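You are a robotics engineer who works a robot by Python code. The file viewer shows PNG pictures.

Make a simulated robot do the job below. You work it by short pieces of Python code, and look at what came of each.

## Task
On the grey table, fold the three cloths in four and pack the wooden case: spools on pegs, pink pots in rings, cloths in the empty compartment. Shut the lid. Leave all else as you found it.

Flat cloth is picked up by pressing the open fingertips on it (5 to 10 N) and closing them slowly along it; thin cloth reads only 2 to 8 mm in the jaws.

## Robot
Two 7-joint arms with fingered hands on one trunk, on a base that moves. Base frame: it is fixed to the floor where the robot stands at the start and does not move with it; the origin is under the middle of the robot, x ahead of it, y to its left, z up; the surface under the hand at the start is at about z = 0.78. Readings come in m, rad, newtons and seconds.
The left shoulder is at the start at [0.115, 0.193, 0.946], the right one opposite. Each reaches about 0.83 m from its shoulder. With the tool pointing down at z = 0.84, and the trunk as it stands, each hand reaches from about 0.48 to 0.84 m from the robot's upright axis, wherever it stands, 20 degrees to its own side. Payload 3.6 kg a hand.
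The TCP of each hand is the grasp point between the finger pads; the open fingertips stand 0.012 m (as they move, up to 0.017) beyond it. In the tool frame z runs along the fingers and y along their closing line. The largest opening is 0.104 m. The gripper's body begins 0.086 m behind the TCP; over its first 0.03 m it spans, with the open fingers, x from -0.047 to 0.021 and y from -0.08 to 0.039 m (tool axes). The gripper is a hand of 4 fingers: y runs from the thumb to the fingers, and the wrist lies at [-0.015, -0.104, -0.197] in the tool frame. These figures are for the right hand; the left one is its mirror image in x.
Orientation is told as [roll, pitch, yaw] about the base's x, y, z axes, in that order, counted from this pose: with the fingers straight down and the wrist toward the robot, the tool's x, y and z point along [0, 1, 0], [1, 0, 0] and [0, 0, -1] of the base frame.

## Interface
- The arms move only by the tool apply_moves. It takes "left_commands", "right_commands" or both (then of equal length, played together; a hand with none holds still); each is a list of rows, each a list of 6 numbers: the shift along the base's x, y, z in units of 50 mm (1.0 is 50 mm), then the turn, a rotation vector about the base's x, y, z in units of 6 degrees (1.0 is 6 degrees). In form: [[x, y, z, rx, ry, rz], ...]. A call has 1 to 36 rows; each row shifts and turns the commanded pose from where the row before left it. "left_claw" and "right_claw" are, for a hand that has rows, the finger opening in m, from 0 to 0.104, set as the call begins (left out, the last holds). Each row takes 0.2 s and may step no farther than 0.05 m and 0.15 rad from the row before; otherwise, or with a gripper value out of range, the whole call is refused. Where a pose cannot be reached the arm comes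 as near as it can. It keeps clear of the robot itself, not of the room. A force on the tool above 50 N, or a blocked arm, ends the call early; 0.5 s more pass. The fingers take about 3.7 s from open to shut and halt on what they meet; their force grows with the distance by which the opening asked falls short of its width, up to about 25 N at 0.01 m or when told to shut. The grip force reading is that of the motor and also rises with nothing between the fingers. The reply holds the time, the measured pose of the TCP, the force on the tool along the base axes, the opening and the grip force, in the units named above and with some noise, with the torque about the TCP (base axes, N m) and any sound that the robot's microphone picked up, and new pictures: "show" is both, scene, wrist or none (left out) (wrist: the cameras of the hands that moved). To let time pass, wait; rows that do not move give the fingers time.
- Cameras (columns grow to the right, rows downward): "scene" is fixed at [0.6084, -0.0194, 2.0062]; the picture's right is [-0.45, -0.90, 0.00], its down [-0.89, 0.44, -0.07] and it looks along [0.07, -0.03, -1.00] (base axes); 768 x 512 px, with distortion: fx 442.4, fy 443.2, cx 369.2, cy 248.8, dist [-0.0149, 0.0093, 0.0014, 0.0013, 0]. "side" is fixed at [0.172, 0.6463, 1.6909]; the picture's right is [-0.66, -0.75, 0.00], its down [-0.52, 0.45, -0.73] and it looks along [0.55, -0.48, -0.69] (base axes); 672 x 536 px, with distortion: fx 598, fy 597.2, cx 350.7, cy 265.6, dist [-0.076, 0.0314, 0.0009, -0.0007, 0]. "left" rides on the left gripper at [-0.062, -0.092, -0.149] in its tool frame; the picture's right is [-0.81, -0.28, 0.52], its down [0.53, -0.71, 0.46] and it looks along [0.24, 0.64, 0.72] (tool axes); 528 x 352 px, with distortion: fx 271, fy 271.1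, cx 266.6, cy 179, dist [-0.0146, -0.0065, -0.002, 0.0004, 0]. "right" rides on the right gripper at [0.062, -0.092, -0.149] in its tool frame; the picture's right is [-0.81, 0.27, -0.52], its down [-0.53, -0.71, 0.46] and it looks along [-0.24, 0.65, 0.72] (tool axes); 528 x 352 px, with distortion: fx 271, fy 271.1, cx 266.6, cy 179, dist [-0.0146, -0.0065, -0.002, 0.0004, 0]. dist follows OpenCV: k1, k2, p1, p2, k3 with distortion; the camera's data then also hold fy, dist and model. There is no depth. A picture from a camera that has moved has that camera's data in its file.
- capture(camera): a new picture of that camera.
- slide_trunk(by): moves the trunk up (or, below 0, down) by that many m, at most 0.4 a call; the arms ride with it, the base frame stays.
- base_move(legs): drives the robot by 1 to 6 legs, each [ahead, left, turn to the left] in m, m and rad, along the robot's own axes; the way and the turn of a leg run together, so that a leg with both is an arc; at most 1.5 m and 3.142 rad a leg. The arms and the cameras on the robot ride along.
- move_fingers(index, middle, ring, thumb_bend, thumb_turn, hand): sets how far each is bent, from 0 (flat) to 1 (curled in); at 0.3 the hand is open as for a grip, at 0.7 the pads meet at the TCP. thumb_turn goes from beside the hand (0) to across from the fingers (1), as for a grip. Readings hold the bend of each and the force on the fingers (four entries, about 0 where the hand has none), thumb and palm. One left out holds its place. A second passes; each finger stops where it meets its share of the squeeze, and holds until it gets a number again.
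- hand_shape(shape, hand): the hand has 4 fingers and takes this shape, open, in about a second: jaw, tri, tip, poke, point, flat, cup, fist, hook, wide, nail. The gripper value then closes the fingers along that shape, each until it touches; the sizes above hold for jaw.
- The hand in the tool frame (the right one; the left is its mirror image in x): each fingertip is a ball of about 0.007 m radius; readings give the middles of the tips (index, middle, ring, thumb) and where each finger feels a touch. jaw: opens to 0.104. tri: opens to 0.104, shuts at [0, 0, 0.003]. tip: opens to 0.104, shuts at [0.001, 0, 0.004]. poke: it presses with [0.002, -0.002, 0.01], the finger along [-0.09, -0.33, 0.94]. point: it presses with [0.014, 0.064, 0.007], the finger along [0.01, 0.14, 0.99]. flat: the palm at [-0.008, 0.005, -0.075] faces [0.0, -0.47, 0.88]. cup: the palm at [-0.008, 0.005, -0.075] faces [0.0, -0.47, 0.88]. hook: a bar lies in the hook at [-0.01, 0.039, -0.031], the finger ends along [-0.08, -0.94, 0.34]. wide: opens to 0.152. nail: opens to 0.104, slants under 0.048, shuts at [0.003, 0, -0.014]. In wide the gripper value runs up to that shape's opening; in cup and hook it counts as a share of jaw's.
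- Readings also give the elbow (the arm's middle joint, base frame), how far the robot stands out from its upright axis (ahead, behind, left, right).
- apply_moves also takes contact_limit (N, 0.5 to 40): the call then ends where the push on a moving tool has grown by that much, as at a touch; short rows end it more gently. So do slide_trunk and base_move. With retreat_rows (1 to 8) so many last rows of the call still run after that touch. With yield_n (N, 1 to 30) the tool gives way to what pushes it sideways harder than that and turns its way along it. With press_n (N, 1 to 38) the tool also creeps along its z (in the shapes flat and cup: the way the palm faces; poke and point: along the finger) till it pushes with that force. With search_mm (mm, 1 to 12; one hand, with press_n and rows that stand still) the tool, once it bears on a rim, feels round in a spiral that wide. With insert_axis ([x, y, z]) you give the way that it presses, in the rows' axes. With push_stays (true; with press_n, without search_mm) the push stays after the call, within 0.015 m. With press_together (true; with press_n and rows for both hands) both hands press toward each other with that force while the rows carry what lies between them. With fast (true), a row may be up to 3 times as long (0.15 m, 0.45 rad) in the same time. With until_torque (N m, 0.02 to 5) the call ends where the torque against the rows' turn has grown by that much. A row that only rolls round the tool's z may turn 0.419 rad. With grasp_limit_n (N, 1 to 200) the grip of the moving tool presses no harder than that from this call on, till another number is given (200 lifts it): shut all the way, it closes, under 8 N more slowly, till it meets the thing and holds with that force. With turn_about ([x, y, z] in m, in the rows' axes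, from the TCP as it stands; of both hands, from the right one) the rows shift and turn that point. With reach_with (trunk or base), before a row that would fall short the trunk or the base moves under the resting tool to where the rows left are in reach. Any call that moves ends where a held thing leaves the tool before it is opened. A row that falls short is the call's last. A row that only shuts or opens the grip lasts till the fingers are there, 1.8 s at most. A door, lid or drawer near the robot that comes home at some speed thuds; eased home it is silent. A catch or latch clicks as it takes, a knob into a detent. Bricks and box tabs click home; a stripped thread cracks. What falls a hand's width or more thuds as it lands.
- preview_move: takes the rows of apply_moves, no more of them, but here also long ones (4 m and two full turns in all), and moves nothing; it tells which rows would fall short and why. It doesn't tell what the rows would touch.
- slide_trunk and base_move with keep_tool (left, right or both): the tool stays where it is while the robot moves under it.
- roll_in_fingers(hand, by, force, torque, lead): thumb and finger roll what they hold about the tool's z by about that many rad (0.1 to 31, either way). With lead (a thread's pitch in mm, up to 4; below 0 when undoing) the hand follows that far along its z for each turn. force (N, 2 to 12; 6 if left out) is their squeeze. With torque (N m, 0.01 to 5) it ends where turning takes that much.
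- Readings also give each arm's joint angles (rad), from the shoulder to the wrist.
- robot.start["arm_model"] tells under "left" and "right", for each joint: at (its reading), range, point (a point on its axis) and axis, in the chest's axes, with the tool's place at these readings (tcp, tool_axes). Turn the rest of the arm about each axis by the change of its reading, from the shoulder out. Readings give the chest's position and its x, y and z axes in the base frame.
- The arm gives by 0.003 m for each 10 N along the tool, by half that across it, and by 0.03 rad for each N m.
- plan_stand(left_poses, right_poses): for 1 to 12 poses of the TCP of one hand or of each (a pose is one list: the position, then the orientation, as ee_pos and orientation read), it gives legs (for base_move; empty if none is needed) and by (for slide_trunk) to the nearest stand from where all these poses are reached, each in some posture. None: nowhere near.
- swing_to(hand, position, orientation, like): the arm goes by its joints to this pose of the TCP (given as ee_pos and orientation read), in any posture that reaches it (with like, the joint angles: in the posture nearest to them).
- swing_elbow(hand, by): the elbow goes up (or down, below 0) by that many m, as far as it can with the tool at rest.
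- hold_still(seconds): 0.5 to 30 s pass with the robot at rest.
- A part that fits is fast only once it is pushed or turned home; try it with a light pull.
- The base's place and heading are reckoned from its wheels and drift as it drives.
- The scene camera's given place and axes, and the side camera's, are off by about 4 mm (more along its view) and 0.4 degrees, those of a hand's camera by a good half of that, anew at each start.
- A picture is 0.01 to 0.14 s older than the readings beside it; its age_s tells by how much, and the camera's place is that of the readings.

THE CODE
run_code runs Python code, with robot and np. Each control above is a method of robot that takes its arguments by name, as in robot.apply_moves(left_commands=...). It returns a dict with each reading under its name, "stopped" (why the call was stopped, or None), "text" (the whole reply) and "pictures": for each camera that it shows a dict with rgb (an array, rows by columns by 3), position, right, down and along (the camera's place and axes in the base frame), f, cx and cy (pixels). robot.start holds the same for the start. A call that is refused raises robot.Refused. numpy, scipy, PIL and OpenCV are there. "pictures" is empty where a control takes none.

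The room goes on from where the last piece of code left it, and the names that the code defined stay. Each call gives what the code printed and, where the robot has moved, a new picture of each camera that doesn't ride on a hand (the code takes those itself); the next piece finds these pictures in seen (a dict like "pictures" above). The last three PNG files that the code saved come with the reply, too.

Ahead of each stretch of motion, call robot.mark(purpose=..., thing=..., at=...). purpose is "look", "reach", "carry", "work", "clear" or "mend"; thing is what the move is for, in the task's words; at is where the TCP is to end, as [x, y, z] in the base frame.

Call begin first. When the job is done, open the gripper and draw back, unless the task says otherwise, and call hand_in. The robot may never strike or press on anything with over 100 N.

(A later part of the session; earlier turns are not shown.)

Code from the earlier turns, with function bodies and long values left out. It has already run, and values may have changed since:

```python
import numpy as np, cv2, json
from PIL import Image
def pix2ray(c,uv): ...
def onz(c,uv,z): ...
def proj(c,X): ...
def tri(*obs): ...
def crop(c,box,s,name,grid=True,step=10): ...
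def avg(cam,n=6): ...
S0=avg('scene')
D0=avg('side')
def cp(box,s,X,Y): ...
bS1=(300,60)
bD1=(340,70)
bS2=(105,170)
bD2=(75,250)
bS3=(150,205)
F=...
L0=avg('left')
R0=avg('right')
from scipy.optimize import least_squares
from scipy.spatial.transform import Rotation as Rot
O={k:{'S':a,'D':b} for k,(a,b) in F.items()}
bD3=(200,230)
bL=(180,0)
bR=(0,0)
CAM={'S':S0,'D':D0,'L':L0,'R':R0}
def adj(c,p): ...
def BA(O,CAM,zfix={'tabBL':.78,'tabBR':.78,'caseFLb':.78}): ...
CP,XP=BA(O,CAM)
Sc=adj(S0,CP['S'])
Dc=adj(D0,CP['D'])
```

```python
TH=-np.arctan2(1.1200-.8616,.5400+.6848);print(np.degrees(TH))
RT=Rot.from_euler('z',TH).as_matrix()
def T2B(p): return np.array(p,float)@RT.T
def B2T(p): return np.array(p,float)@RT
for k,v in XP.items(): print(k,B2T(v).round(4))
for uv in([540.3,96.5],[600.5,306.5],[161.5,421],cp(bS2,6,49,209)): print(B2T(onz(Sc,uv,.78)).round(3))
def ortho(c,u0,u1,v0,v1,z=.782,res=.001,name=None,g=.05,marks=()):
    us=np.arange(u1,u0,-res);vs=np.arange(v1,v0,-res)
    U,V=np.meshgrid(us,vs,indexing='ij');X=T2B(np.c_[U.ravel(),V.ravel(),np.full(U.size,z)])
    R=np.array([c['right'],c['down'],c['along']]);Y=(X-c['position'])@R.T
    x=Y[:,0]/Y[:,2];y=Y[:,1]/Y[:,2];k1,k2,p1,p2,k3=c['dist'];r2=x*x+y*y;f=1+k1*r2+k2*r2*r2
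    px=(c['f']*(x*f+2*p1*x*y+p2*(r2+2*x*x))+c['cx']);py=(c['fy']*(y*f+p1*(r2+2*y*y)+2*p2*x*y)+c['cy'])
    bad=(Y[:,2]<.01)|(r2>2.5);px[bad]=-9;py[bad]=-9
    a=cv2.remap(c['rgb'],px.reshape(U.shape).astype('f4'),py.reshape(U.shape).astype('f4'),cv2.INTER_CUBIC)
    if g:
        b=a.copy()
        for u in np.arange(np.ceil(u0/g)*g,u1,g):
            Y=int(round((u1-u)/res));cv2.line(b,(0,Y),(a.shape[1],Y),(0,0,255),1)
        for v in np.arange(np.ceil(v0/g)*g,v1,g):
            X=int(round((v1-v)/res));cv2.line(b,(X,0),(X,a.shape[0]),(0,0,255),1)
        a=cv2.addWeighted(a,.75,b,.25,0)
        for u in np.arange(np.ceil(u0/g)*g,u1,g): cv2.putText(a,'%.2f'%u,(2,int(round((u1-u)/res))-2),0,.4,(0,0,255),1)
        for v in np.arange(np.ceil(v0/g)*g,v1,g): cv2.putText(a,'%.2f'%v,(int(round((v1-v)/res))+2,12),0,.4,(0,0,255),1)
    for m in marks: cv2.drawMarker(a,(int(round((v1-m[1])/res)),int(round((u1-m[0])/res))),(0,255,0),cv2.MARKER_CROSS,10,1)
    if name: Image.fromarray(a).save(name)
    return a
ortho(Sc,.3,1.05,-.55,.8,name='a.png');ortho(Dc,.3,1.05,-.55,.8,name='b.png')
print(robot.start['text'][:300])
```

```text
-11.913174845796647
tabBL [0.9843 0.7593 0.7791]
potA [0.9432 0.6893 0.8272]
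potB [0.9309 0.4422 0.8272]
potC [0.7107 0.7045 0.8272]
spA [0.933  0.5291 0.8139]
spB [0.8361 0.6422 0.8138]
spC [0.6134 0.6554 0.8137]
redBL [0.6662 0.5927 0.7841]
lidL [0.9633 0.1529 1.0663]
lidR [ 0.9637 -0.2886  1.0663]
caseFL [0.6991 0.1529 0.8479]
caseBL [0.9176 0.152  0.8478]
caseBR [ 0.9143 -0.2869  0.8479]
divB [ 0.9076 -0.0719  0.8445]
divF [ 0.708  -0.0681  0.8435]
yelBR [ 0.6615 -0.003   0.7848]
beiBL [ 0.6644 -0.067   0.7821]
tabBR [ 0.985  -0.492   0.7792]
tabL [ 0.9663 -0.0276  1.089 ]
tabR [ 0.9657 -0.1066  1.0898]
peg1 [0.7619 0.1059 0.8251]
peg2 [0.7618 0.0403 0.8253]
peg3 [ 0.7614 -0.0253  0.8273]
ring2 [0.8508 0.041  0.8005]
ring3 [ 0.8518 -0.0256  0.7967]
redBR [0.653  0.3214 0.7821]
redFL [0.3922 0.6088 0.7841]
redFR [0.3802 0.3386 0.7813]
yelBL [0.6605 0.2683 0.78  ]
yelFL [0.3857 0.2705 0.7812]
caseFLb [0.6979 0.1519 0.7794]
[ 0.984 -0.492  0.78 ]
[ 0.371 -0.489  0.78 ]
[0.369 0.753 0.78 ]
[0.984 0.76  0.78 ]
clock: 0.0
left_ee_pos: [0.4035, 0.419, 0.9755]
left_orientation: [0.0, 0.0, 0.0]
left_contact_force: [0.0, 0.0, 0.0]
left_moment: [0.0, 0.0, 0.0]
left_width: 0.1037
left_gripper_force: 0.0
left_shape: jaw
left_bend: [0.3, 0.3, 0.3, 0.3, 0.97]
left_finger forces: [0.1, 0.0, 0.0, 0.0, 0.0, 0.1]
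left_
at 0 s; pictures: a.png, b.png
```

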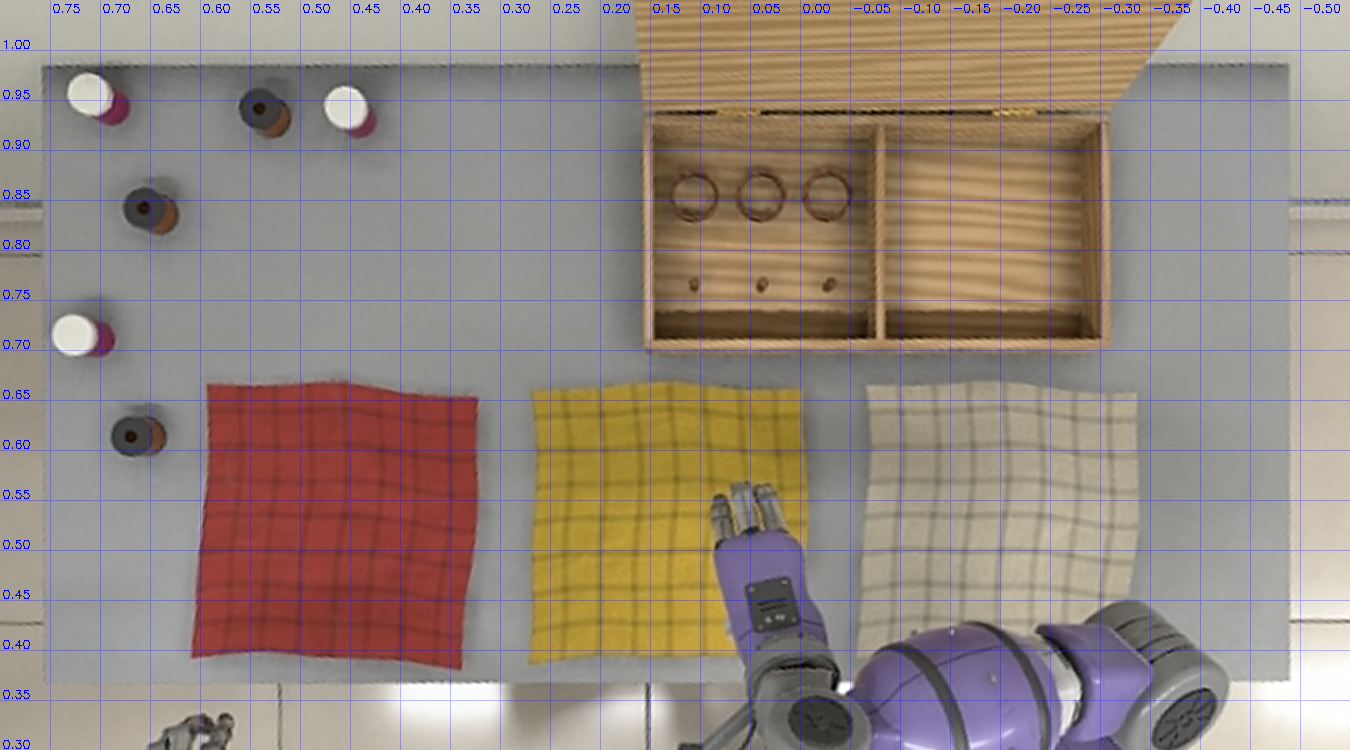

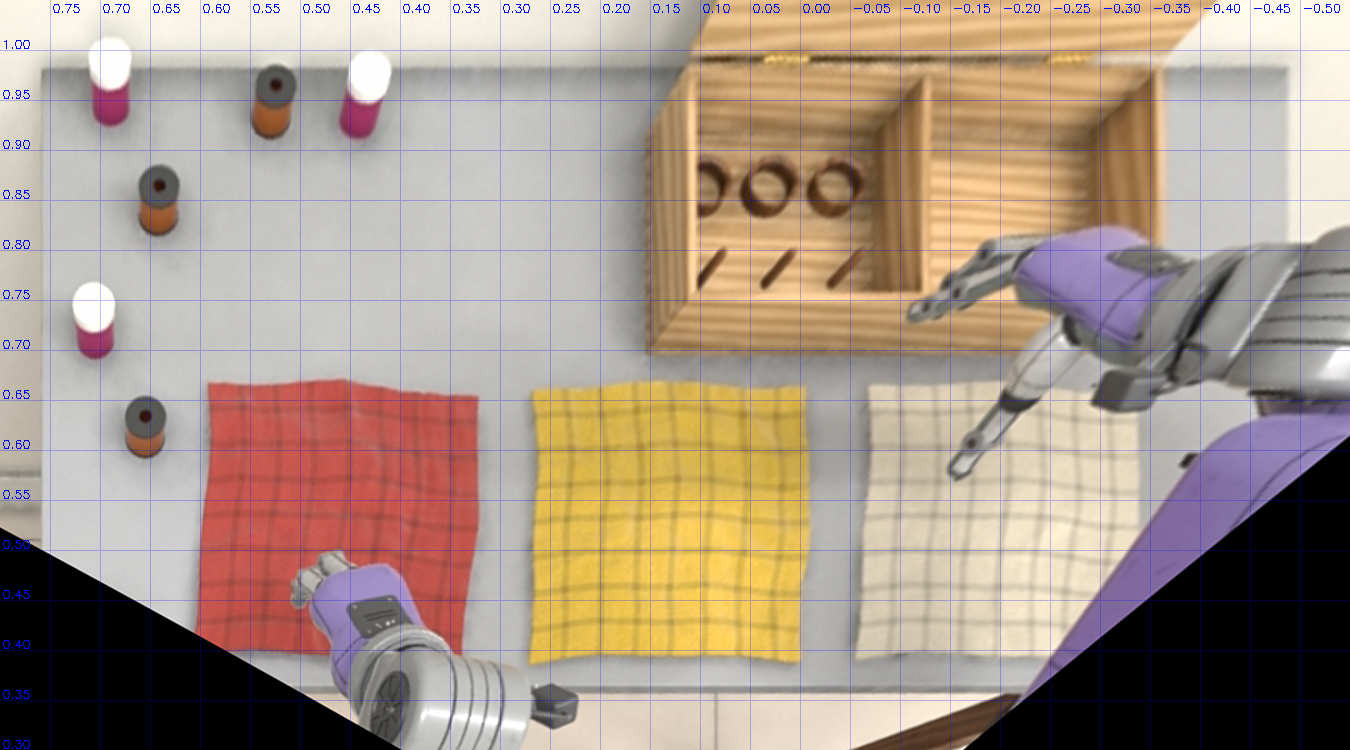

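```python
AM=robot.start['arm_model']
R00=np.array([[0,1,0],[1,0,0],[0,0,-1.]]).T
def rpy2R(o): return Rot.from_euler('xyz',o).as_matrix()@R00
def R2rpy(R): return Rot.from_matrix(R@R00.T).as_euler('xyz')
def rod(a,t):
    a=np.array(a,float);a/=np.linalg.norm(a);K=np.array([[0,-a[2],a[1]],[a[2],0,-a[0]],[-a[1],a[0],0]])
    return np.eye(3)+np.sin(t)*K+(1-np.cos(t))*K@K
def fk(h,q,full=False):
    m=AM[h];R=np.eye(3);t=np.zeros(3);pts=[];ax=[]
    for i in range(7):
        p=np.array(m['point'][i]);pts.append(R@p+t);ax.append(R@np.array(m['axis'][i]))
        Ri=rod(m['axis'][i],q[i]-m['at'][i]);t=R@(p-Ri@p)+t;R=R@Ri
    p=R@np.array(m['tcp'])+t;Rt=R@np.array(m['tool_axes']).T
    return (p,Rt,np.array(pts),np.array(ax)) if full else (p,Rt)
st=robot.start
Cp=np.array(st['chest position']);Cr=np.array(st['chest axes']).T
for h in('left','right'):
    p,R,pts,ax=fk(h,st[h+'_joint angles'],True);print(Cr@p+Cp,R2rpy(Cr@R));print((pts@Cr.T+Cp).round(3))
def ik(h,p,R,q0,Cp,Cr,it=80,mar=.05):
    lo,hi=np.array(AM[h]['range']).T;lo=lo+mar;hi=hi-mar
    pt=Cr.T@(p-Cp);Rt=Cr.T@R;q=np.array(q0,float)
    for i in range(it):
        a,b,pts,ax=fk(h,q,True);e=np.r_[pt-a,.3*Rot.from_matrix(Rt@b.T).as_rotvec()]
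        if np.linalg.norm(e)<2e-4: break
        J=np.vstack([np.cross(ax,a-pts).T,.3*ax.T]);w=np.ones(7)
        for k in range(2):
            Jw=J*w;dq=w*(Jw.T@np.linalg.solve(Jw@Jw.T+1e-4*np.eye(6),e))
            w[((q<=lo+1e-6)&(dq<0))|((q>=hi-1e-6)&(dq>0))]=0
        q=np.clip(q+dq*min(1,.3/max(abs(dq).max(),1e-9)),lo,hi)
    return q,np.linalg.norm(e)
print(robot.plan_stand(left_poses=[[.45,.11,.795,0,0,0],[.63,.11,.795,0,0,0]],right_poses=[[.45,-.11,.795,0,0,0],[.63,-.11,.795,0,0,0]]))
print(robot.plan_stand(left_poses=[[.41,.11,.795,0,0,-1.57],[.63,.11,.795,0,0,-1.57]],right_poses=[[.41,-.11,.795,0,0,1.57],[.63,-.11,.795,0,0,1.57]]))
print(robot.plan_stand(left_poses=[list(T2B([.943,.689,.81]))+[0,0,0]]))
print(robot.preview_move(right_commands=[[0,-2,-4.4,0,0,0]]))
```

```text
[0.40358398 0.41880224 0.97542091] [ 0.00109571  0.00077022 -0.00105099]
[[0.115 0.125 0.946]
 [0.115 0.193 0.946]
 [0.109 0.286 0.945]
 [0.113 0.505 0.963]
 [0.177 0.501 1.036]
 [0.299 0.434 1.173]
 [0.332 0.434 1.129]]
[ 0.49934823 -0.03912102  1.01963824] [ 0.00030697 -0.00187027  0.00317752]
[[ 0.115 -0.125  0.946]
 [ 0.115 -0.193  0.946]
 [ 0.189 -0.236  0.985]
 [ 0.367 -0.313  1.089]
 [ 0.392 -0.235  1.141]
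 [ 0.395 -0.055  1.217]
 [ 0.428 -0.054  1.173]]
{'stopped': None, 'text': 'legs: []\nby: 0.0', 'legs': [], 'by': 0.0, 'pictures': {}}
{'stopped': None, 'text': 'legs: [[0.075, -0.075, 0.0]]\nby: 0.0', 'legs': [[0.075, -0.075, 0.0]], 'by': 0.0, 'pictures': {}}
{'stopped': None, 'text': 'legs: [[0.375, 0.15, 0.0], [0.0, 0.0, -0.262]]\nby: 0.1', 'legs': [[0.375, 0.15, 0.0], [0.0, 0.0, -0.262]], 'by': 0.1, 'pictures': {}}
{'stopped': None, 'text': 'every row is in reach\nright fingertips at the last pose, as now bent (base frame): [[0.557, -0.133, 0.797], [0.558, -0.15, 0.796], [0.558, -0.167, 0.8], [0.44, -0.14, 0.798]]', 'every row is in reach': '', 'right fingertips at the last pose, as now bent (base frame)': [[0.557, -0.133, 0.797], [0.558, -0.15, 0.796], [0.558, -0.167, 0.8], [0.44, -0.14, 0.798]], 'pictures': {}}
at 0 s; pictures: scene, side
```

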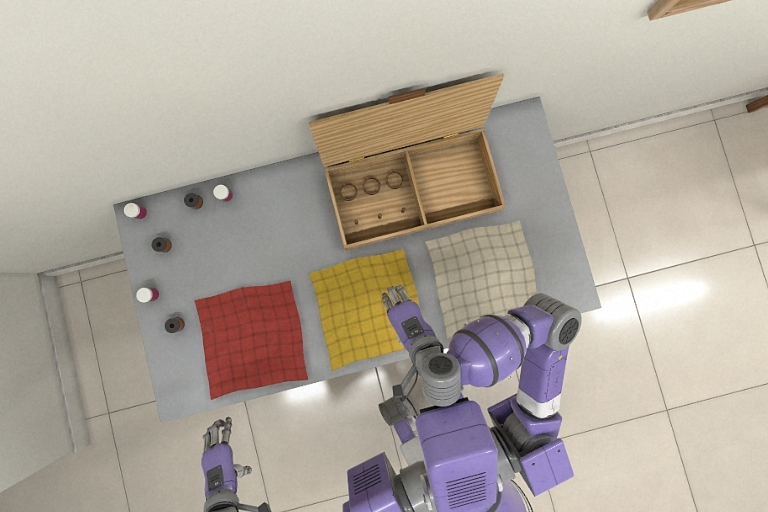

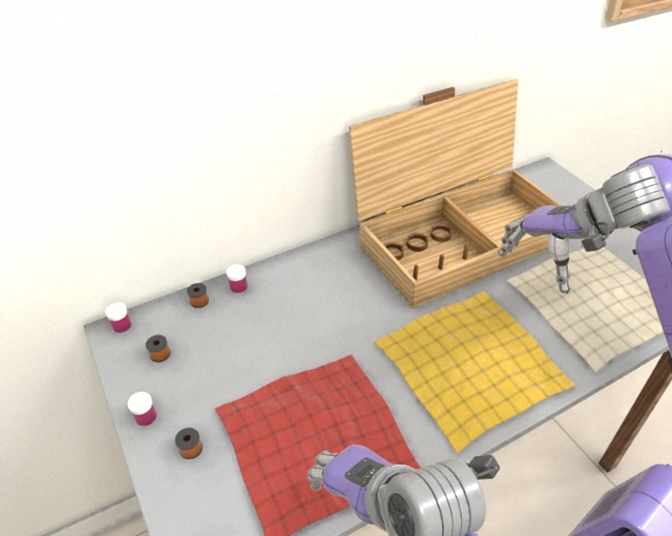

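```python
def ori(yaw=0,pitch=0,roll=0):
    # degrees; yaw about z first, then lean: pitch>0 = fingers point forward (+u), roll>0 = fingers point left (+v)
    return Rot.from_euler('x',np.radians(roll)).as_matrix()@Rot.from_euler('y',-np.radians(pitch)).as_matrix()@Rot.from_euler('z',np.radians(yaw)).as_matrix()@R00
qL=np.array(st['left_joint angles']);qR=np.array(st['right_joint angles'])
for h,q0,sg in(('left',qL,1),('right',qR,-1)):
  for yaw in(0,45,90):
    for pitch in(0,45,80):
        out=[];q=q0
        for u in(.75,.7,.65,.6,.55,.5,.45,.4):
            q,e=ik(h,np.array([u,sg*.11,.80]),ori(-sg*yaw,pitch),q,Cp,Cr);out.append('ok ' if e<.001 else '%.2f'%e)
            if u==.55: qm=q.copy()
        el=Cr@fk(h,qm,True)[2][3]+Cp
        print(h,yaw,pitch,out,qm.round(2),el.round(2))
crop(avg('side'),(480,150,672,330),6,'a.png')
```

```text
left 0 0 ['0.09', '0.04', 'ok ', 'ok ', 'ok ', 'ok ', '0.01', '0.05'] [-0.64  2.34  1.5   2.14  1.11 -1.41  1.38] [0.35 0.4  1.  ]
left 0 45 ['ok ', 'ok ', 'ok ', 'ok ', '0.01', '0.05', '0.15', '0.13'] [-0.99  2.3   1.34  2.46 -0.17 -1.64  1.71] [0.34 0.41 0.91]
left 0 80 ['0.02', '0.00', 'ok ', 'ok ', 'ok ', '0.01', '0.04', '0.07'] [-1.1   2.43  0.97  2.23 -1.05 -1.9   1.91] [0.36 0.38 0.87]
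left 45 0 ['0.07', '0.02', 'ok ', 'ok ', 'ok ', 'ok ', 'ok ', '0.02'] [-0.51  2.21  1.3   1.99  1.58 -0.88  0.32] [0.31 0.43 1.01]
left 45 45 ['ok ', 'ok ', 'ok ', 'ok ', 'ok ', '0.05', '0.09', '0.13'] [-1.1   1.99  1.62  2.46  0.12 -0.88  0.84] [0.27 0.47 0.91]
left 45 80 ['ok ', 'ok ', 'ok ', 'ok ', 'ok ', '0.00', '0.03', '0.05'] [-1.1   2.09  1.11  2.34 -1.11 -1.15  1.33] [0.28 0.45 0.89]
left 90 0 ['0.12', '0.07', '0.04', 'ok ', 'ok ', 'ok ', 'ok ', 'ok '] [-0.82  2.32  1.68  1.64  2.06 -1.24 -0.8 ] [0.35 0.4  0.96]
left 90 45 ['ok ', 'ok ', 'ok ', 'ok ', 'ok ', 'ok ', '0.04', '0.08'] [-0.98  2.01  1.73  2.27  1.16 -0.73 -0.54] [0.27 0.46 0.93]
left 90 80 ['ok ', 'ok ', 'ok ', 'ok ', 'ok ', '0.03', '0.07', '0.10'] [-1.1   1.93  1.42  2.44 -0.36 -0.6   0.21] [0.25 0.47 0.91]
right 0 0 ['ok ', 'ok ', 'ok ', 'ok ', 'ok ', 'ok ', '0.01', '0.05'] [ 2.32  0.8  -1.43  2.14 -2.09  1.53 -1.83] [ 0.35 -0.4   0.96]
right 0 45 ['0.03', '0.04', '0.04', '0.04', '0.03', '0.05', '0.09', '0.13'] [ 2.92  0.29 -2.52  2.46 -2.81  1.69 -0.61] [ 0.37 -0.26  1.11]
right 0 80 ['0.13', '0.13', '0.12', '0.12', '0.13', '0.15', '0.17', '0.20'] [ 2.89  0.06 -2.52  2.32 -2.81  1.96 -0.5 ] [ 0.38 -0.2   1.11]
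right 45 0 ['0.13', '0.09', '0.04', '0.00', 'ok ', 'ok ', 'ok ', '0.02'] [ 2.47  0.95 -1.63  1.99 -1.62  0.99 -2.83] [ 0.32 -0.43  0.98]
right 45 45 ['ok ', 'ok ', 'ok ', 'ok ', 'ok ', '0.05', '0.09', '0.13'] [ 1.31  0.96 -0.69  2.46 -2.81  0.97 -2.82] [ 0.24 -0.44  0.8 ]
right 45 80 ['0.10', '0.11', '0.11', '0.12', '0.12', '0.13', '0.14', '0.16'] [ 0.97  1.11 -0.33  2.4  -2.81  0.4  -2.95] [ 0.18 -0.47  0.81]
right 90 0 ['0.36', '0.11', '0.10', '0.13', '0.17', '0.20', '0.30', '0.36'] [ 2.42  0.06 -2.52  0.08 -2.81 -1.87 -1.55] [ 0.43 -0.19  0.97]
right 90 45 ['0.04', '0.01', '0.02', '0.04', '0.08', '0.07', '0.07', '0.10'] [ 2.92  0.93 -2.52  2.26 -2.81  0.27 -2.5 ] [ 0.29 -0.43  1.05]
right 90 80 ['0.08', '0.08', '0.15', '0.15', '0.14', '0.19', '0.22', '0.23'] [ 2.44  1.26 -1.83  2.45 -2.81  0.6  -2.95] [ 0.24 -0.48  0.96]
at 0 s; pictures: a.png
```

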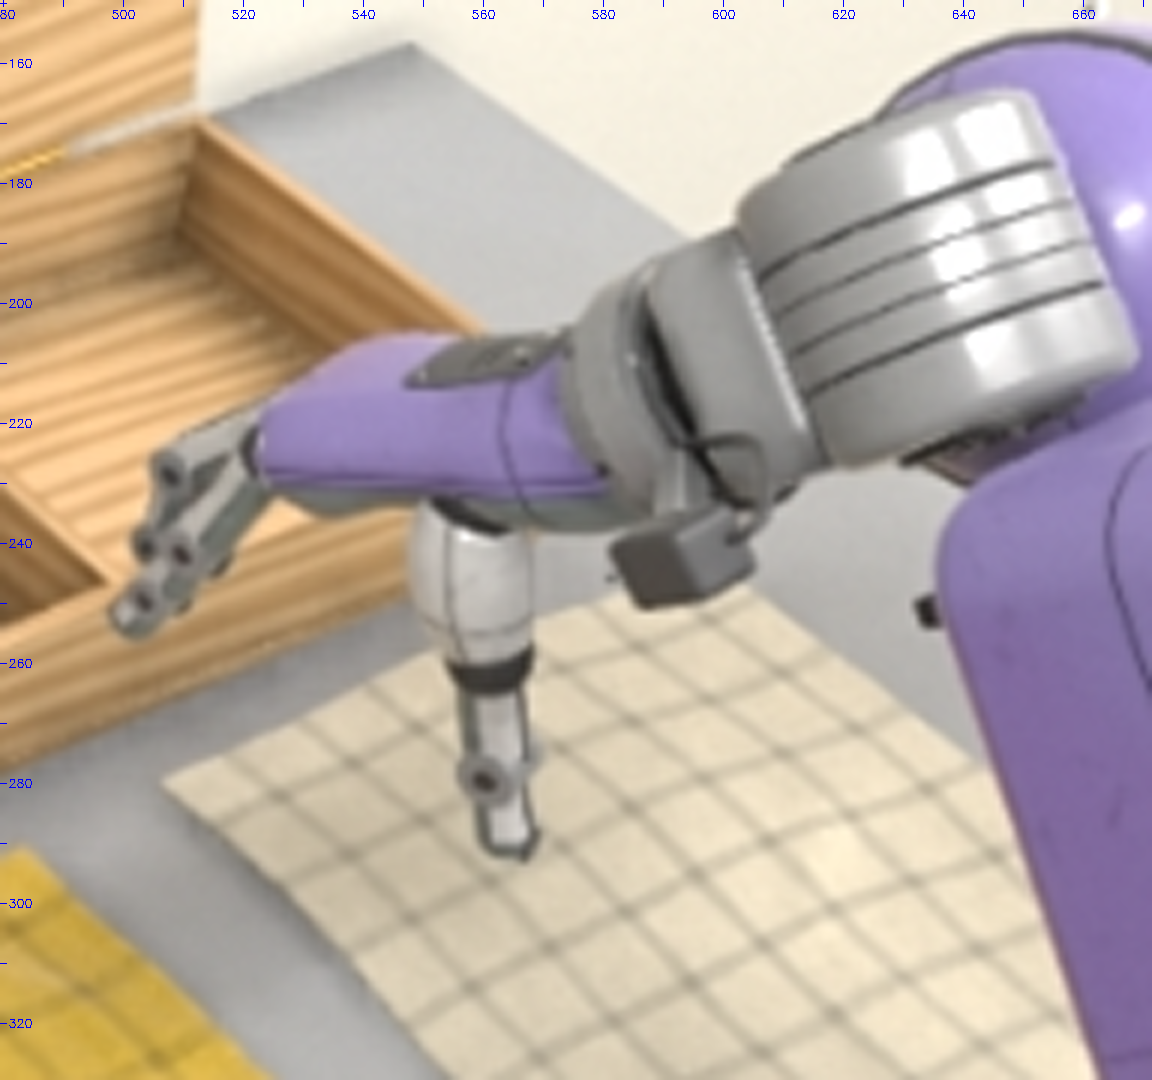

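```python
pR=np.array(st['right_ee_pos']);RR=rpy2R(st['right_orientation'])
def ontool(c,uv,x,p,R):
    d=R.T@pix2ray(c,uv)[0];o=R.T@(c['position']-p);return o+d*(x-o[0])/d[0]
for n,(X,Y),x in(('idxtip',(130,615),.006),('idxDIP',(143,600),.015),('idxPIP',(180,553),.017),('idxMCP',(255,450),.02),('ringPIP',(170,468),-.02),('ringDIP',(147,545),-.02),('thumbtip',(512,843),0),('thumbIP',(484,780),.008),('thumbMCP',(485,672),0),('cam',(680,560),.062)):
    print(n,ontool(Dc,cp((480,150),6,X,Y),x,pR,RR).round(3))
qN=np.array([2.0,.8,-1.3,1.8,1.2,-1.3,1.3])
for h,sg in(('left',1),('right',-1)):
  for yaw in(0,45,90):
    for pitch in(0,45,70):
        out=[];q=qN
        for u in(.85,.8,.75,.7,.65,.6,.55,.5,.45):
            q,e=ik(h,np.array([u,sg*.11,.80]),ori(-sg*yaw,pitch),qN,Cp,Cr);out.append('ok ' if e<.001 else '%.2f'%e)
            if u==.55: qm=q.copy()
        el=Cr@fk(h,qm,True)[2][3]+Cp
        print(h,yaw,pitch,out,qm.round(2),el.round(2))
```

```text
idxtip [0.006 0.066 0.007]
idxDIP [ 0.015  0.058 -0.01 ]
idxPIP [ 0.017  0.05  -0.034]
idxMCP [ 0.02   0.034 -0.082]
ringPIP [-0.02   0.079 -0.025]
ringDIP [-0.02   0.081  0.005]
thumbtip [ 0.    -0.057  0.007]
thumbIP [ 0.008 -0.047 -0.014]
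thumbMCP [ 0.    -0.035 -0.039]
cam [ 0.062 -0.095 -0.154]
left 0 0 ['0.04', 'ok ', 'ok ', 'ok ', 'ok ', 'ok ', 'ok ', 'ok ', '0.01'] [ 2.24  0.79 -1.34  2.14  1.03 -1.59  1.28] [0.35 0.39 0.94]
left 0 45 ['ok ', 'ok ', 'ok ', 'ok ', 'ok ', 'ok ', '0.01', '0.05', '0.09'] [ 1.81  0.85 -1.44  2.46 -0.24 -1.59  1.48] [0.32 0.41 0.85]
left 0 70 ['ok ', 'ok ', 'ok ', 'ok ', 'ok ', 'ok ', 'ok ', '0.00', '0.03'] [ 1.75  0.85 -1.74  2.35 -0.95 -1.62  1.7 ] [0.31 0.41 0.83]
left 45 0 ['0.07', '0.02', 'ok ', 'ok ', 'ok ', 'ok ', 'ok ', 'ok ', 'ok '] [ 2.15  0.92 -1.24  1.99  1.41 -1.19  0.29] [0.33 0.42 0.93]
left 45 45 ['ok ', 'ok ', 'ok ', 'ok ', 'ok ', 'ok ', 'ok ', '0.05', '0.09'] [ 2.01  1.15 -1.49  2.46  0.13 -0.88  0.82] [0.26 0.47 0.91]
left 45 70 ['ok ', 'ok ', 'ok ', 'ok ', 'ok ', 'ok ', 'ok ', '0.03', '0.06'] [ 1.84  1.13 -1.69  2.42 -0.81 -0.96  1.16] [0.26 0.46 0.88]
left 90 0 ['0.14', '0.09', '0.04', 'ok ', 'ok ', 'ok ', 'ok ', 'ok ', 'ok '] [ 2.1   0.78 -1.14  1.63  1.89 -1.4  -0.73] [0.35 0.39 0.91]
left 90 45 ['0.00', 'ok ', 'ok ', 'ok ', 'ok ', 'ok ', 'ok ', 'ok ', '0.04'] [ 2.23  1.13 -1.5   2.27  1.16 -0.7  -0.52] [0.27 0.46 0.94]
left 90 70 ['ok ', 'ok ', 'ok ', 'ok ', 'ok ', 'ok ', 'ok ', '0.04', '0.08'] [ 2.19  1.21 -1.74  2.43  0.07 -0.57  0.04] [0.25 0.47 0.93]
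right 0 0 ['0.04', 'ok ', 'ok ', 'ok ', 'ok ', 'ok ', 'ok ', 'ok ', '0.01'] [ 2.24  0.79 -1.34  2.14  1.03 -1.59  1.28] [ 0.35 -0.39  0.94]
right 0 45 ['ok ', 'ok ', 'ok ', 'ok ', 'ok ', 'ok ', '0.01', '0.05', '0.09'] [ 1.94  0.86 -1.58  2.46 -0.21 -1.61  1.57] [ 0.33 -0.41  0.87]
right 0 70 ['ok ', 'ok ', 'ok ', 'ok ', 'ok ', 'ok ', 'ok ', '0.00', '0.03'] [ 1.75  0.85 -1.74  2.35 -0.95 -1.62  1.7 ] [ 0.31 -0.41  0.83]
right 45 0 ['0.07', '0.02', 'ok ', 'ok ', 'ok ', 'ok ', 'ok ', 'ok ', 'ok '] [ 2.15  0.92 -1.24  1.99  1.41 -1.19  0.29] [ 0.33 -0.42  0.93]
right 45 45 ['ok ', 'ok ', 'ok ', 'ok ', 'ok ', 'ok ', 'ok ', '0.05', '0.09'] [ 2.01  1.15 -1.49  2.46  0.13 -0.88  0.82] [ 0.26 -0.47  0.91]
right 45 70 ['ok ', 'ok ', 'ok ', 'ok ', 'ok ', 'ok ', 'ok ', '0.03', '0.06'] [ 1.84  1.13 -1.69  2.42 -0.81 -0.96  1.16] [ 0.26 -0.46  0.88]
right 90 0 ['0.14', '0.09', '0.04', 'ok ', 'ok ', 'ok ', 'ok ', 'ok ', 'ok '] [ 2.1   0.78 -1.14  1.64  1.89 -1.4  -0.73] [ 0.35 -0.39  0.91]
right 90 45 ['0.00', 'ok ', 'ok ', 'ok ', 'ok ', 'ok ', 'ok ', 'ok ', '0.04'] [ 2.23  1.13 -1.5   2.27  1.16 -0.7  -0.52] [ 0.27 -0.46  0.94]
right 90 70 ['ok ', 'ok ', 'ok ', 'ok ', 'ok ', 'ok ', 'ok ', '0.04', '0.08'] [ 2.19  1.21 -1.74  2.43  0.07 -0.57  0.04] [ 0.25 -0.47  0.93]
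at 0 s; pictures: none, as the robot has not moved
```

```python
Rc=adj(R0,CP['R']);Lc=adj(L0,CP['L'])
ortho(Rc,.36,.72,-.05,.42,res=.0004,name='a.png')
ortho(Lc,.36,.72,.25,.65,res=.0004,name='b.png')
for uv in([55,275],[88,445],[45,272],[557,148],[760,95]): print(B2T(onz(Sc,uv,0.)).round(3))
```

```text
[0.978 1.5   0.   ]
[0.202 1.506 0.   ]
[1.003 1.542 0.   ]
[ 0.975 -0.88   0.   ]
[ 0.984 -1.868  0.   ]
at 0 s; pictures: a.png, b.png
```

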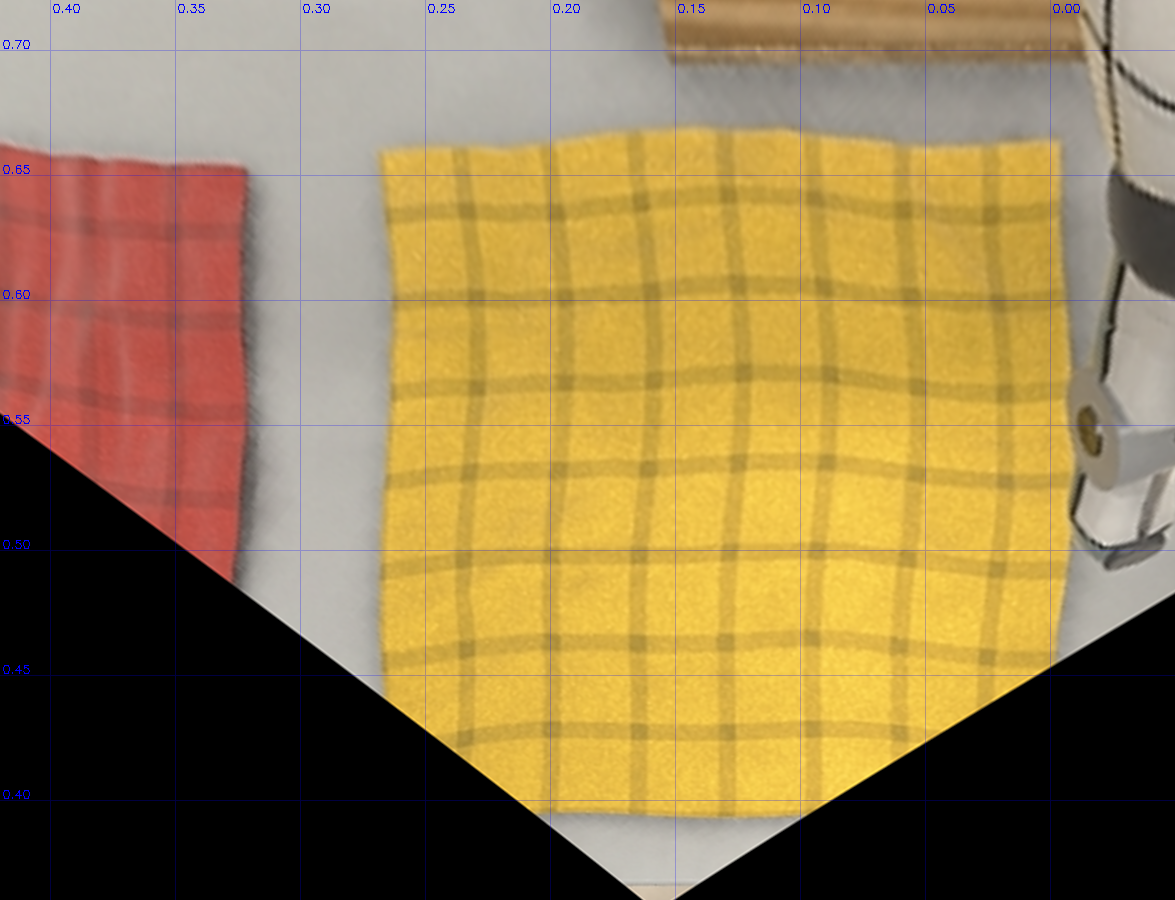

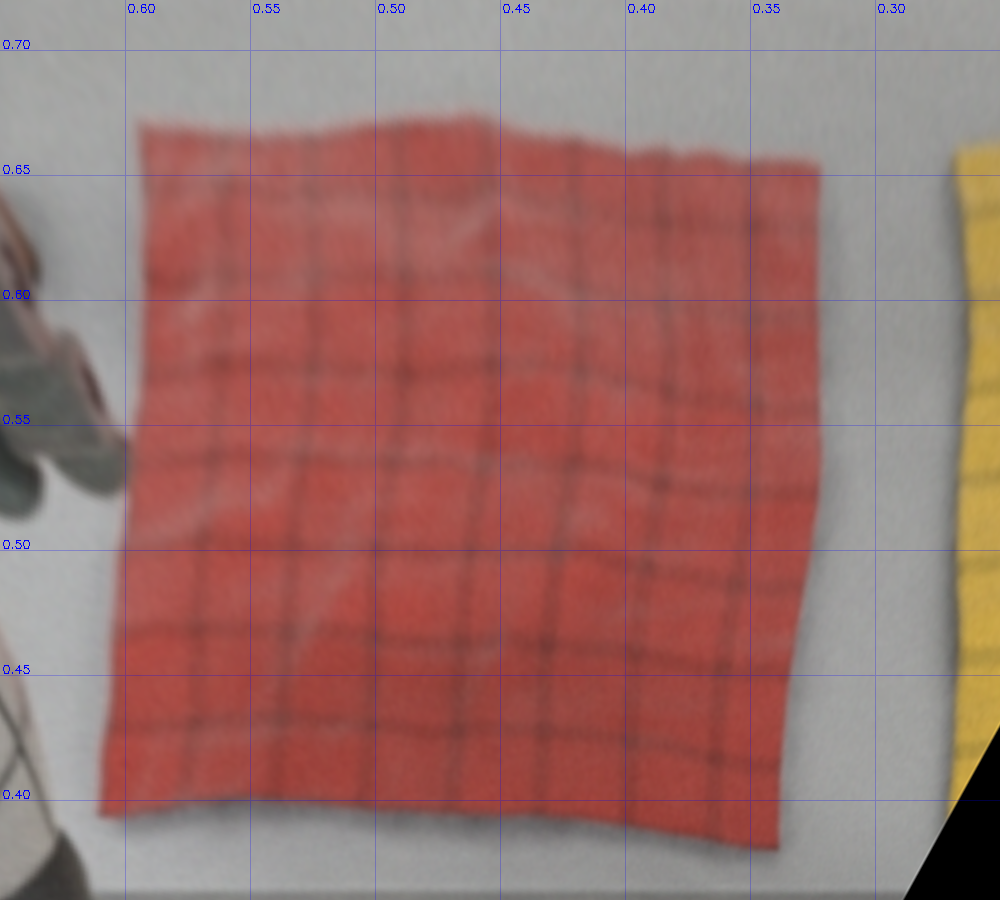

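```python
ST=dict(robot.start)
DR=np.zeros(3)   # drift: reckoned table coords = rot(DR[2])*true + DR[:2]
def Rz(a): return Rot.from_euler('z',a).as_matrix()
def W2R(p): return RT@(Rz(DR[2])@np.array(p,float)+[DR[0],DR[1],0])
def R2W(p): return Rz(-DR[2])@(RT.T@np.array(p,float)-[DR[0],DR[1],0])
def RW2R(R): return RT@Rz(DR[2])@R
def RR2W(R): return Rz(-DR[2])@RT.T@R
def pose(h): return R2W(ST[h+'_ee_pos']),RR2W(rpy2R(ST[h+'_orientation']))
def upd(r,hs=('left','right'),v=True):
    ST.update({k:x for k,x in r.items()})
    if v:
        print('t',r.get('clock'),'stopped',r.get('stopped'))
        for h in hs:
            p,R=pose(h)
            print(' ',h,p.round(4),np.degrees(R2rpy(R)).round(1),'F',(np.array(ST[h+'_contact_force'])@RT).round(1),'w',ST[h+'_width'],'g',ST[h+'_gripper_force'],'ff',ST[h+'_finger forces'],'q',np.round(ST[h+'_joint angles'],2))
        known=set(robot.start)
        ex={k:x for k,x in r.items() if k not in known}
        if ex: print('  extra',ex)
    return r
def drive(u,v,yaw=0.,**kw):
    x,y,h=ST['robot x, y, heading'];t=W2R([u,v,0]);dh=TH+DR[2]+np.radians(yaw)-h
    d=Rz(-h)[:2,:2]@(t[:2]-[x,y])
    if abs(dh)>1e-3:
        V=np.array([[np.sin(dh),-(1-np.cos(dh))],[1-np.cos(dh),np.sin(dh)]])/dh;d=np.linalg.solve(V,d)
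    r=upd(robot.base_move(legs=[[float(d[0]),float(d[1]),float(dh)]],**kw))
    x,y,h=ST['robot x, y, heading'];print('base',R2W([x,y,0]).round(4),np.degrees(h-TH-DR[2]).round(2));return r
def mark(purpose,thing,at): robot.mark(purpose=purpose,thing=thing,at=[float(x) for x in W2R(at)])
def wcam(c):
    # hand camera in the true start frame
    c=dict(c);M=RT@Rz(-DR[2])@RT.T
    c['position']=T2B(R2W(c['position']))
    for k in('right','down','along'): c[k]=M@np.array(c[k])
    return c
def fixed(n=4): return adj(avg('scene',n),CP['S']),adj(avg('side',n),CP['D'])
mark('reach','beige cloth',[.625,-.097,.80])
r=drive(-.15,-.195)
```

```text
t 2.5 stopped None
  left [0.2537 0.2253 0.9756] [0.  0.  0.1] F [-0.1 -0.2  0.1] w 0.1037 g 0.1 ff [0.1, 0.1, 0.1, 0.0, 0.0, 0.1] q [-0.63  1.5   2.2   1.98  1.68 -1.75  0.36]
  right [ 0.35   -0.2331  1.0198] [ 0.  -0.1  0.3] F [ 0.1  0.2 -0.1] w 0.1037 g 0.0 ff [0.1, 0.0, 0.0, 0.0, 0.0, 0.0] q [ 2.77  0.48 -1.22  1.83 -1.64  1.87 -1.83]
base [-0.1514 -0.1942  0.    ] -0.0
at 3 s; pictures: scene, side
```

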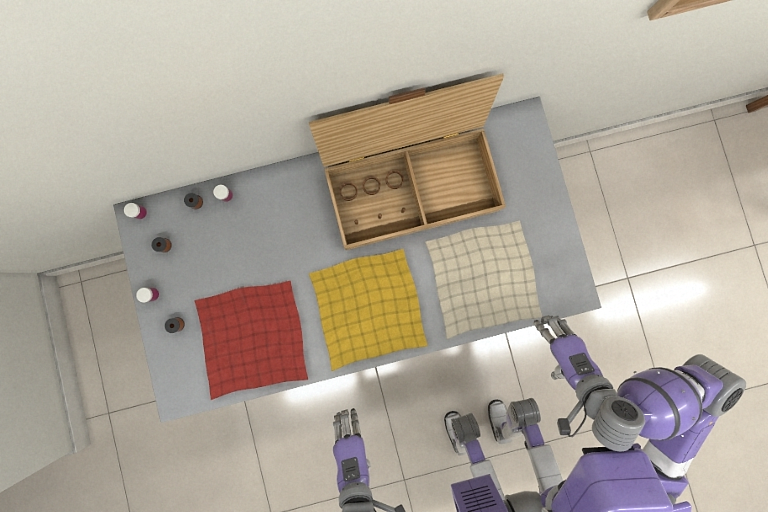

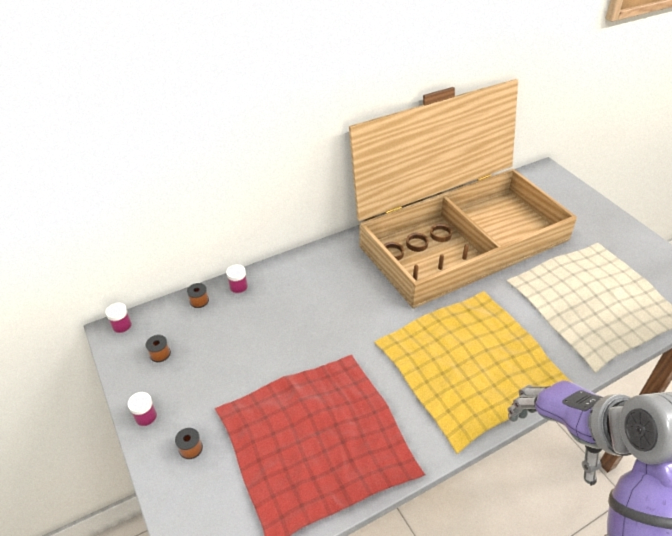

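```python
S1,D1=fixed(8)
from scipy import ndimage as ndi
def hcam(h,n=4): return wcam(adj_hand(avg(h,n),h))
def adj_hand(c,h):
    # apply the mount correction found at the start (held in camera axes)
    c0,p=(L0,CP['L']) if h=='left' else (R0,CP['R'])
    A0=np.array([c0['right'],c0['down'],c0['along']]);A=np.array([c['right'],c['down'],c['along']])
    return adj(c,np.r_[A.T@(A0@p[:3]),A.T@(A0@p[3:])])
def hp(a):
    g=np.log(a.astype('f4').mean(2)+5);g=cv2.GaussianBlur(g,(0,0),1.8);return g-cv2.GaussianBlur(g,(0,0),7)
def match(c,ref,pts,z=.782,w=.03,s=.02,res=.001):
    out=[]
    for p in pts:
        zz=p[2] if len(p)>2 else z
        A=hp(ortho(c,p[0]-w-s-.02,p[0]+w+s+.02,p[1]-w-s-.02,p[1]+w+s+.02,z=zz,res=res,g=0))
        B=hp(ortho(ref,p[0]-w-s-.02,p[0]+w+s+.02,p[1]-w-s-.02,p[1]+w+s+.02,z=zz,res=res,g=0))
        m=int(round(.02/res));n=int(round(s/res))
        M=cv2.matchTemplate(A[m:-m,m:-m],B[m+n:-m-n,m+n:-m-n],cv2.TM_CCOEFF_NORMED)
        i,j=np.unravel_index(M.argmax(),M.shape)
        if 0<i<M.shape[0]-1 and 0<j<M.shape[1]-1:
            di=(M[i-1,j]-M[i+1,j])/(2*(M[i-1,j]-2*M[i,j]+M[i+1,j]));dj=(M[i,j-1]-M[i,j+1])/(2*(M[i,j-1]-2*M[i,j]+M[i,j+1]))
        else: di=dj=0
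        out.append([p[0],p[1],-(i+di-n)*res,-(j+dj-n)*res,M.max()])
    return np.array(out)
np.set_printoptions(suppress=True,linewidth=160)
Lc=hcam('left');Rc=hcam('right')
a=ortho(Lc,.3,.8,-.5,.5);b=ortho(Rc,.3,.8,-.5,.5);Image.fromarray(np.vstack([a,b])).save('a.png')
ortho(S1,.3,.8,-.5,.5,name='b.png')
print(match(Lc,S1,[(.39,0),(.39,-.06),(.39,.27),(.66,.27),(.66,0),(.52,.13)],s=.015).round(4))
print(match(Rc,S1,[(.39,0),(.39,-.06),(.66,-.067),(.66,0),(.66,.27),(.52,-.12),(.45,.1)],s=.015).round(4))
```

```text
[[ 0.39    0.      0.0001  0.0014  0.3779]
 [ 0.39   -0.06    0.015   0.002   0.2889]
 [ 0.39    0.27    0.0107  0.0025  0.5157]
 [ 0.66    0.27    0.0015  0.0055  0.7359]
 [ 0.66    0.      0.0028  0.0008  0.638 ]
 [ 0.52    0.13   -0.0006  0.0018  0.9269]]
[[ 0.39    0.      0.015  -0.015   0.1238]
 [ 0.39   -0.06   -0.0114  0.0021  0.583 ]
 [ 0.66   -0.067  -0.002   0.0019  0.8999]
 [ 0.66    0.      0.0004  0.0036  0.3983]
 [ 0.66    0.27   -0.013  -0.015   0.0162]
 [ 0.52   -0.12   -0.0029  0.0009  0.9814]
 [ 0.45    0.1    -0.0038 -0.0145  0.0405]]
at 3 s; pictures: a.png, b.png
```

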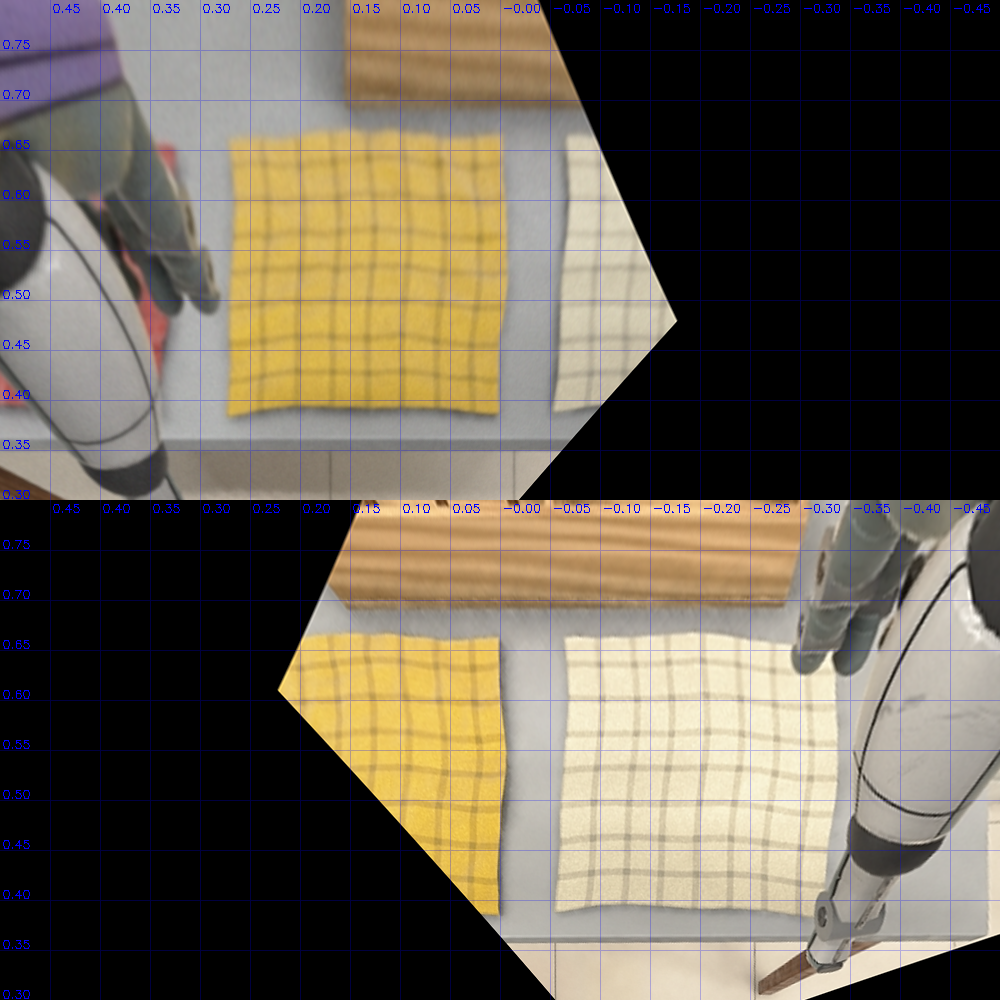

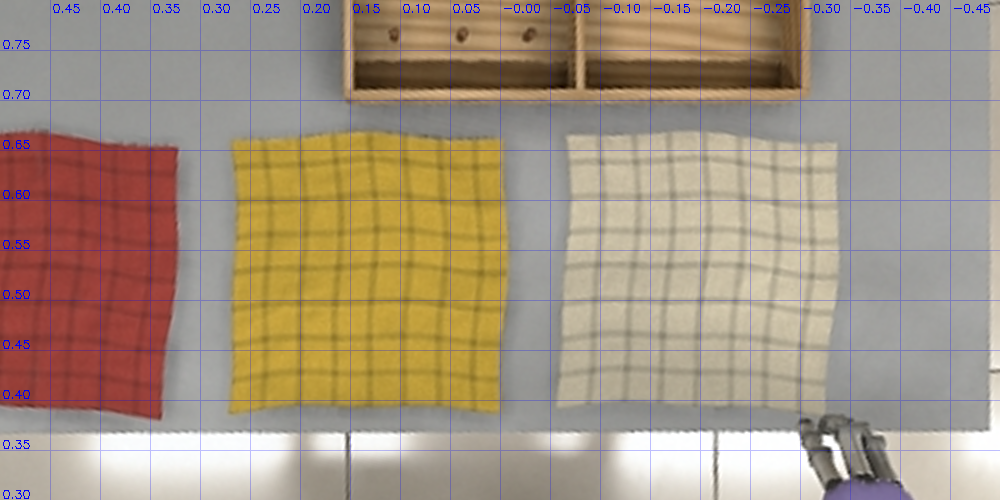

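```python
DR[:]=[-.002,.0015,0]
from scipy.interpolate import PchipInterpolator,CubicSpline
from scipy.spatial.transform import Slerp
def curve(p0,R0_,wps):
    ps=[np.array(p0,float)];Rs=[R0_]
    for w in wps:
        if isinstance(w,tuple): ps.append(np.array(w[0],float));Rs.append(w[1])
        else: ps.append(np.array(w,float));Rs.append(Rs[-1])
    ps=np.array(ps);RS=Rot.from_matrix(np.array(Rs))
    d=np.maximum(np.linalg.norm(np.diff(ps,axis=0),axis=1),(RS[1:]*RS[:-1].inv()).magnitude()/3)+1e-6
    s=np.r_[0,np.cumsum(d)];f=PchipInterpolator(s,ps);g=Slerp(s,RS)
    ss=np.linspace(0,s[-1],400);pp=f(ss);rr=g(ss)
    dd=np.maximum(np.linalg.norm(np.diff(pp,axis=0),axis=1),(rr[1:]*rr[:-1].inv()).magnitude()/3)+1e-12
    L=np.r_[0,np.cumsum(dd)]
    return (lambda t:(f(np.interp(t*L[-1],L,ss)),g(np.clip(np.interp(t*L[-1],L,ss),0,s[-1])))),L[-1]
def prof(n):
    w=np.ones(n)
    if n>=3: w[0]=.6;w[-1]=.5
    if n>=6: w[0]=.45;w[1]=.85;w[-1]=.35;w[-2]=.7
    return np.r_[0,np.cumsum(w)]/w.sum()
def rows_for(paths,step=.042,n=None,starts=None):
    cs={h:curve(*((starts or {}).get(h) or pose(h)),w) for h,w in paths.items()}
    L=max(c[1] for c in cs.values())
    if n is None:
        n=1
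        while np.diff(prof(n)).max()*L>step: n+=1
    out={}
    for h,(f,_) in cs.items():
        p,r=f(prof(n));M=RW2R(np.eye(3))
        out[h+'_commands']=np.c_[np.diff(p,axis=0)@M.T/.05,(r[1:]*r[:-1].inv()).as_rotvec()@M.T/np.radians(6)].tolist()
    return out
def go(left=None,right=None,step=.042,n=None,hold=0,prev=False,starts=None,v=True,**kw):
    paths={h:w for h,w in(('left',left),('right',right)) if w is not None}
    rows=rows_for(paths,step,n,starts)
    for k in rows: rows[k]+=[[0]*6]*hold
    if prev:
        r=robot.preview_move(**rows);print(len(list(rows.values())[0]),r['text']);return r
    return upd(robot.apply_moves(**rows,**kw),tuple(paths),v)
def still(hs,n,**kw): return upd(robot.apply_moves(**{h+'_commands':[[0]*6]*n for h in hs},**kw),hs)
V0=ori(0)
pl=np.array([.6245,-.097,0]);pr=np.array([.6175,-.307,0]);Z=lambda z:np.array([0,0,z])
go(left=[([.52,-.03,.90],V0),pl+Z(.81)],right=[([.55,-.295,.91],V0),pr+Z(.81)],prev=True)
```

```text
15 left hand would fall short: row 12, 13, 14, 15 (row 12: joint 2 at its end (1 is at the shoulder); short by 0.023 m and 0.0 rad; another posture of the arm reaches the last pose; with reach_with the robot looks for a place from which the rows are in reach)
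left fingertips at the last pose, as now bent (base frame): [[0.645, -0.24, 0.807], [0.65, -0.223, 0.806], [0.654, -0.207, 0.81], [0.532, -0.21, 0.808]]
right fingertips at the last pose, as now bent (base frame): [[0.597, -0.432, 0.807], [0.595, -0.449, 0.806], [0.591, -0.465, 0.81], [0.482, -0.414, 0.808]]
at 3 s; pictures: scene, side
```

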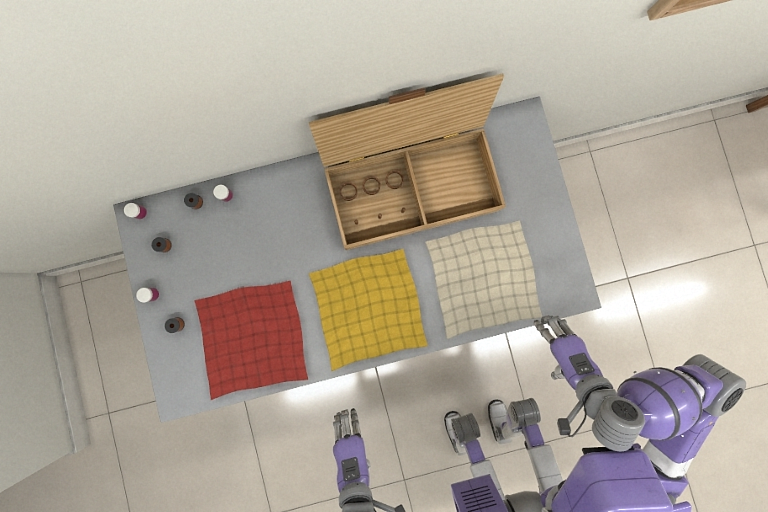

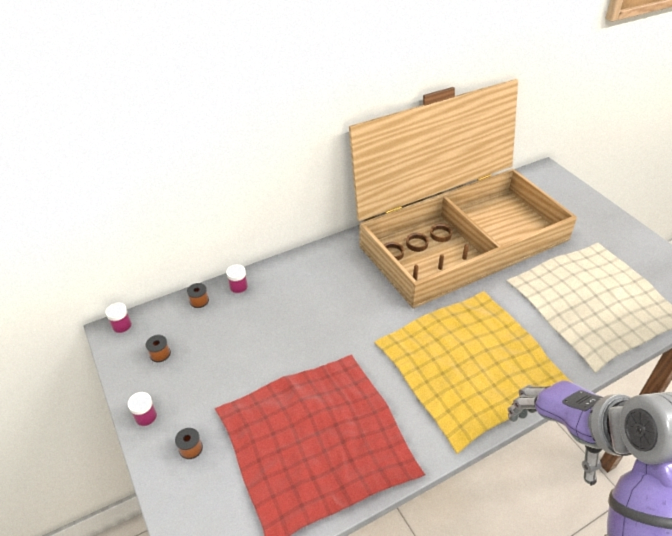

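```python
def chest(): return np.array(ST['chest position']),np.array(ST['chest axes']).T
def swing(h,p,R,like):
    q,e=ik(h,W2R(p),RW2R(R),like,*chest());print('ik',q.round(2),e)
    return upd(robot.swing_to(hand=h,position=W2R(p).tolist(),orientation=R2rpy(RW2R(R)).tolist(),like=q.tolist()),(h,))
mark('reach','beige cloth',pl+Z(.795))
r=swing('left',[.47,0.0,.93],V0,[2.3,.9,-1.3,2.0,1.2,-1.5,1.2])
r=go(left=[([.60,-.088,.86],V0),pl+Z(.812)],right=[([.57,-.30,.89],V0),pr+Z(.812)],prev=True)
```

```text
ik [ 2.48  0.83 -1.26  1.71  1.28 -1.59  0.83] 2.375587902602938e-06
t 9.0 stopped None
  left [ 0.4699 -0.0005  0.9295] [ 0.  -0.1 -0.2] F [ 0.1 -0.2  0.1] w 0.1037 g 0.0 ff [0.0, 0.0, 0.1, 0.0, 0.0, 0.0] q [ 2.49  0.83 -1.27  1.72  1.28 -1.57  0.83]
11 every row is in reach
left fingertips at the last pose, as now bent (base frame): [[0.645, -0.239, 0.809], [0.65, -0.223, 0.808], [0.654, -0.206, 0.812], [0.532, -0.21, 0.811]]
right fingertips at the last pose, as now bent (base frame): [[0.597, -0.432, 0.809], [0.595, -0.449, 0.808], [0.591, -0.465, 0.812], [0.482, -0.414, 0.81]]
at 9 s; pictures: scene, side
```

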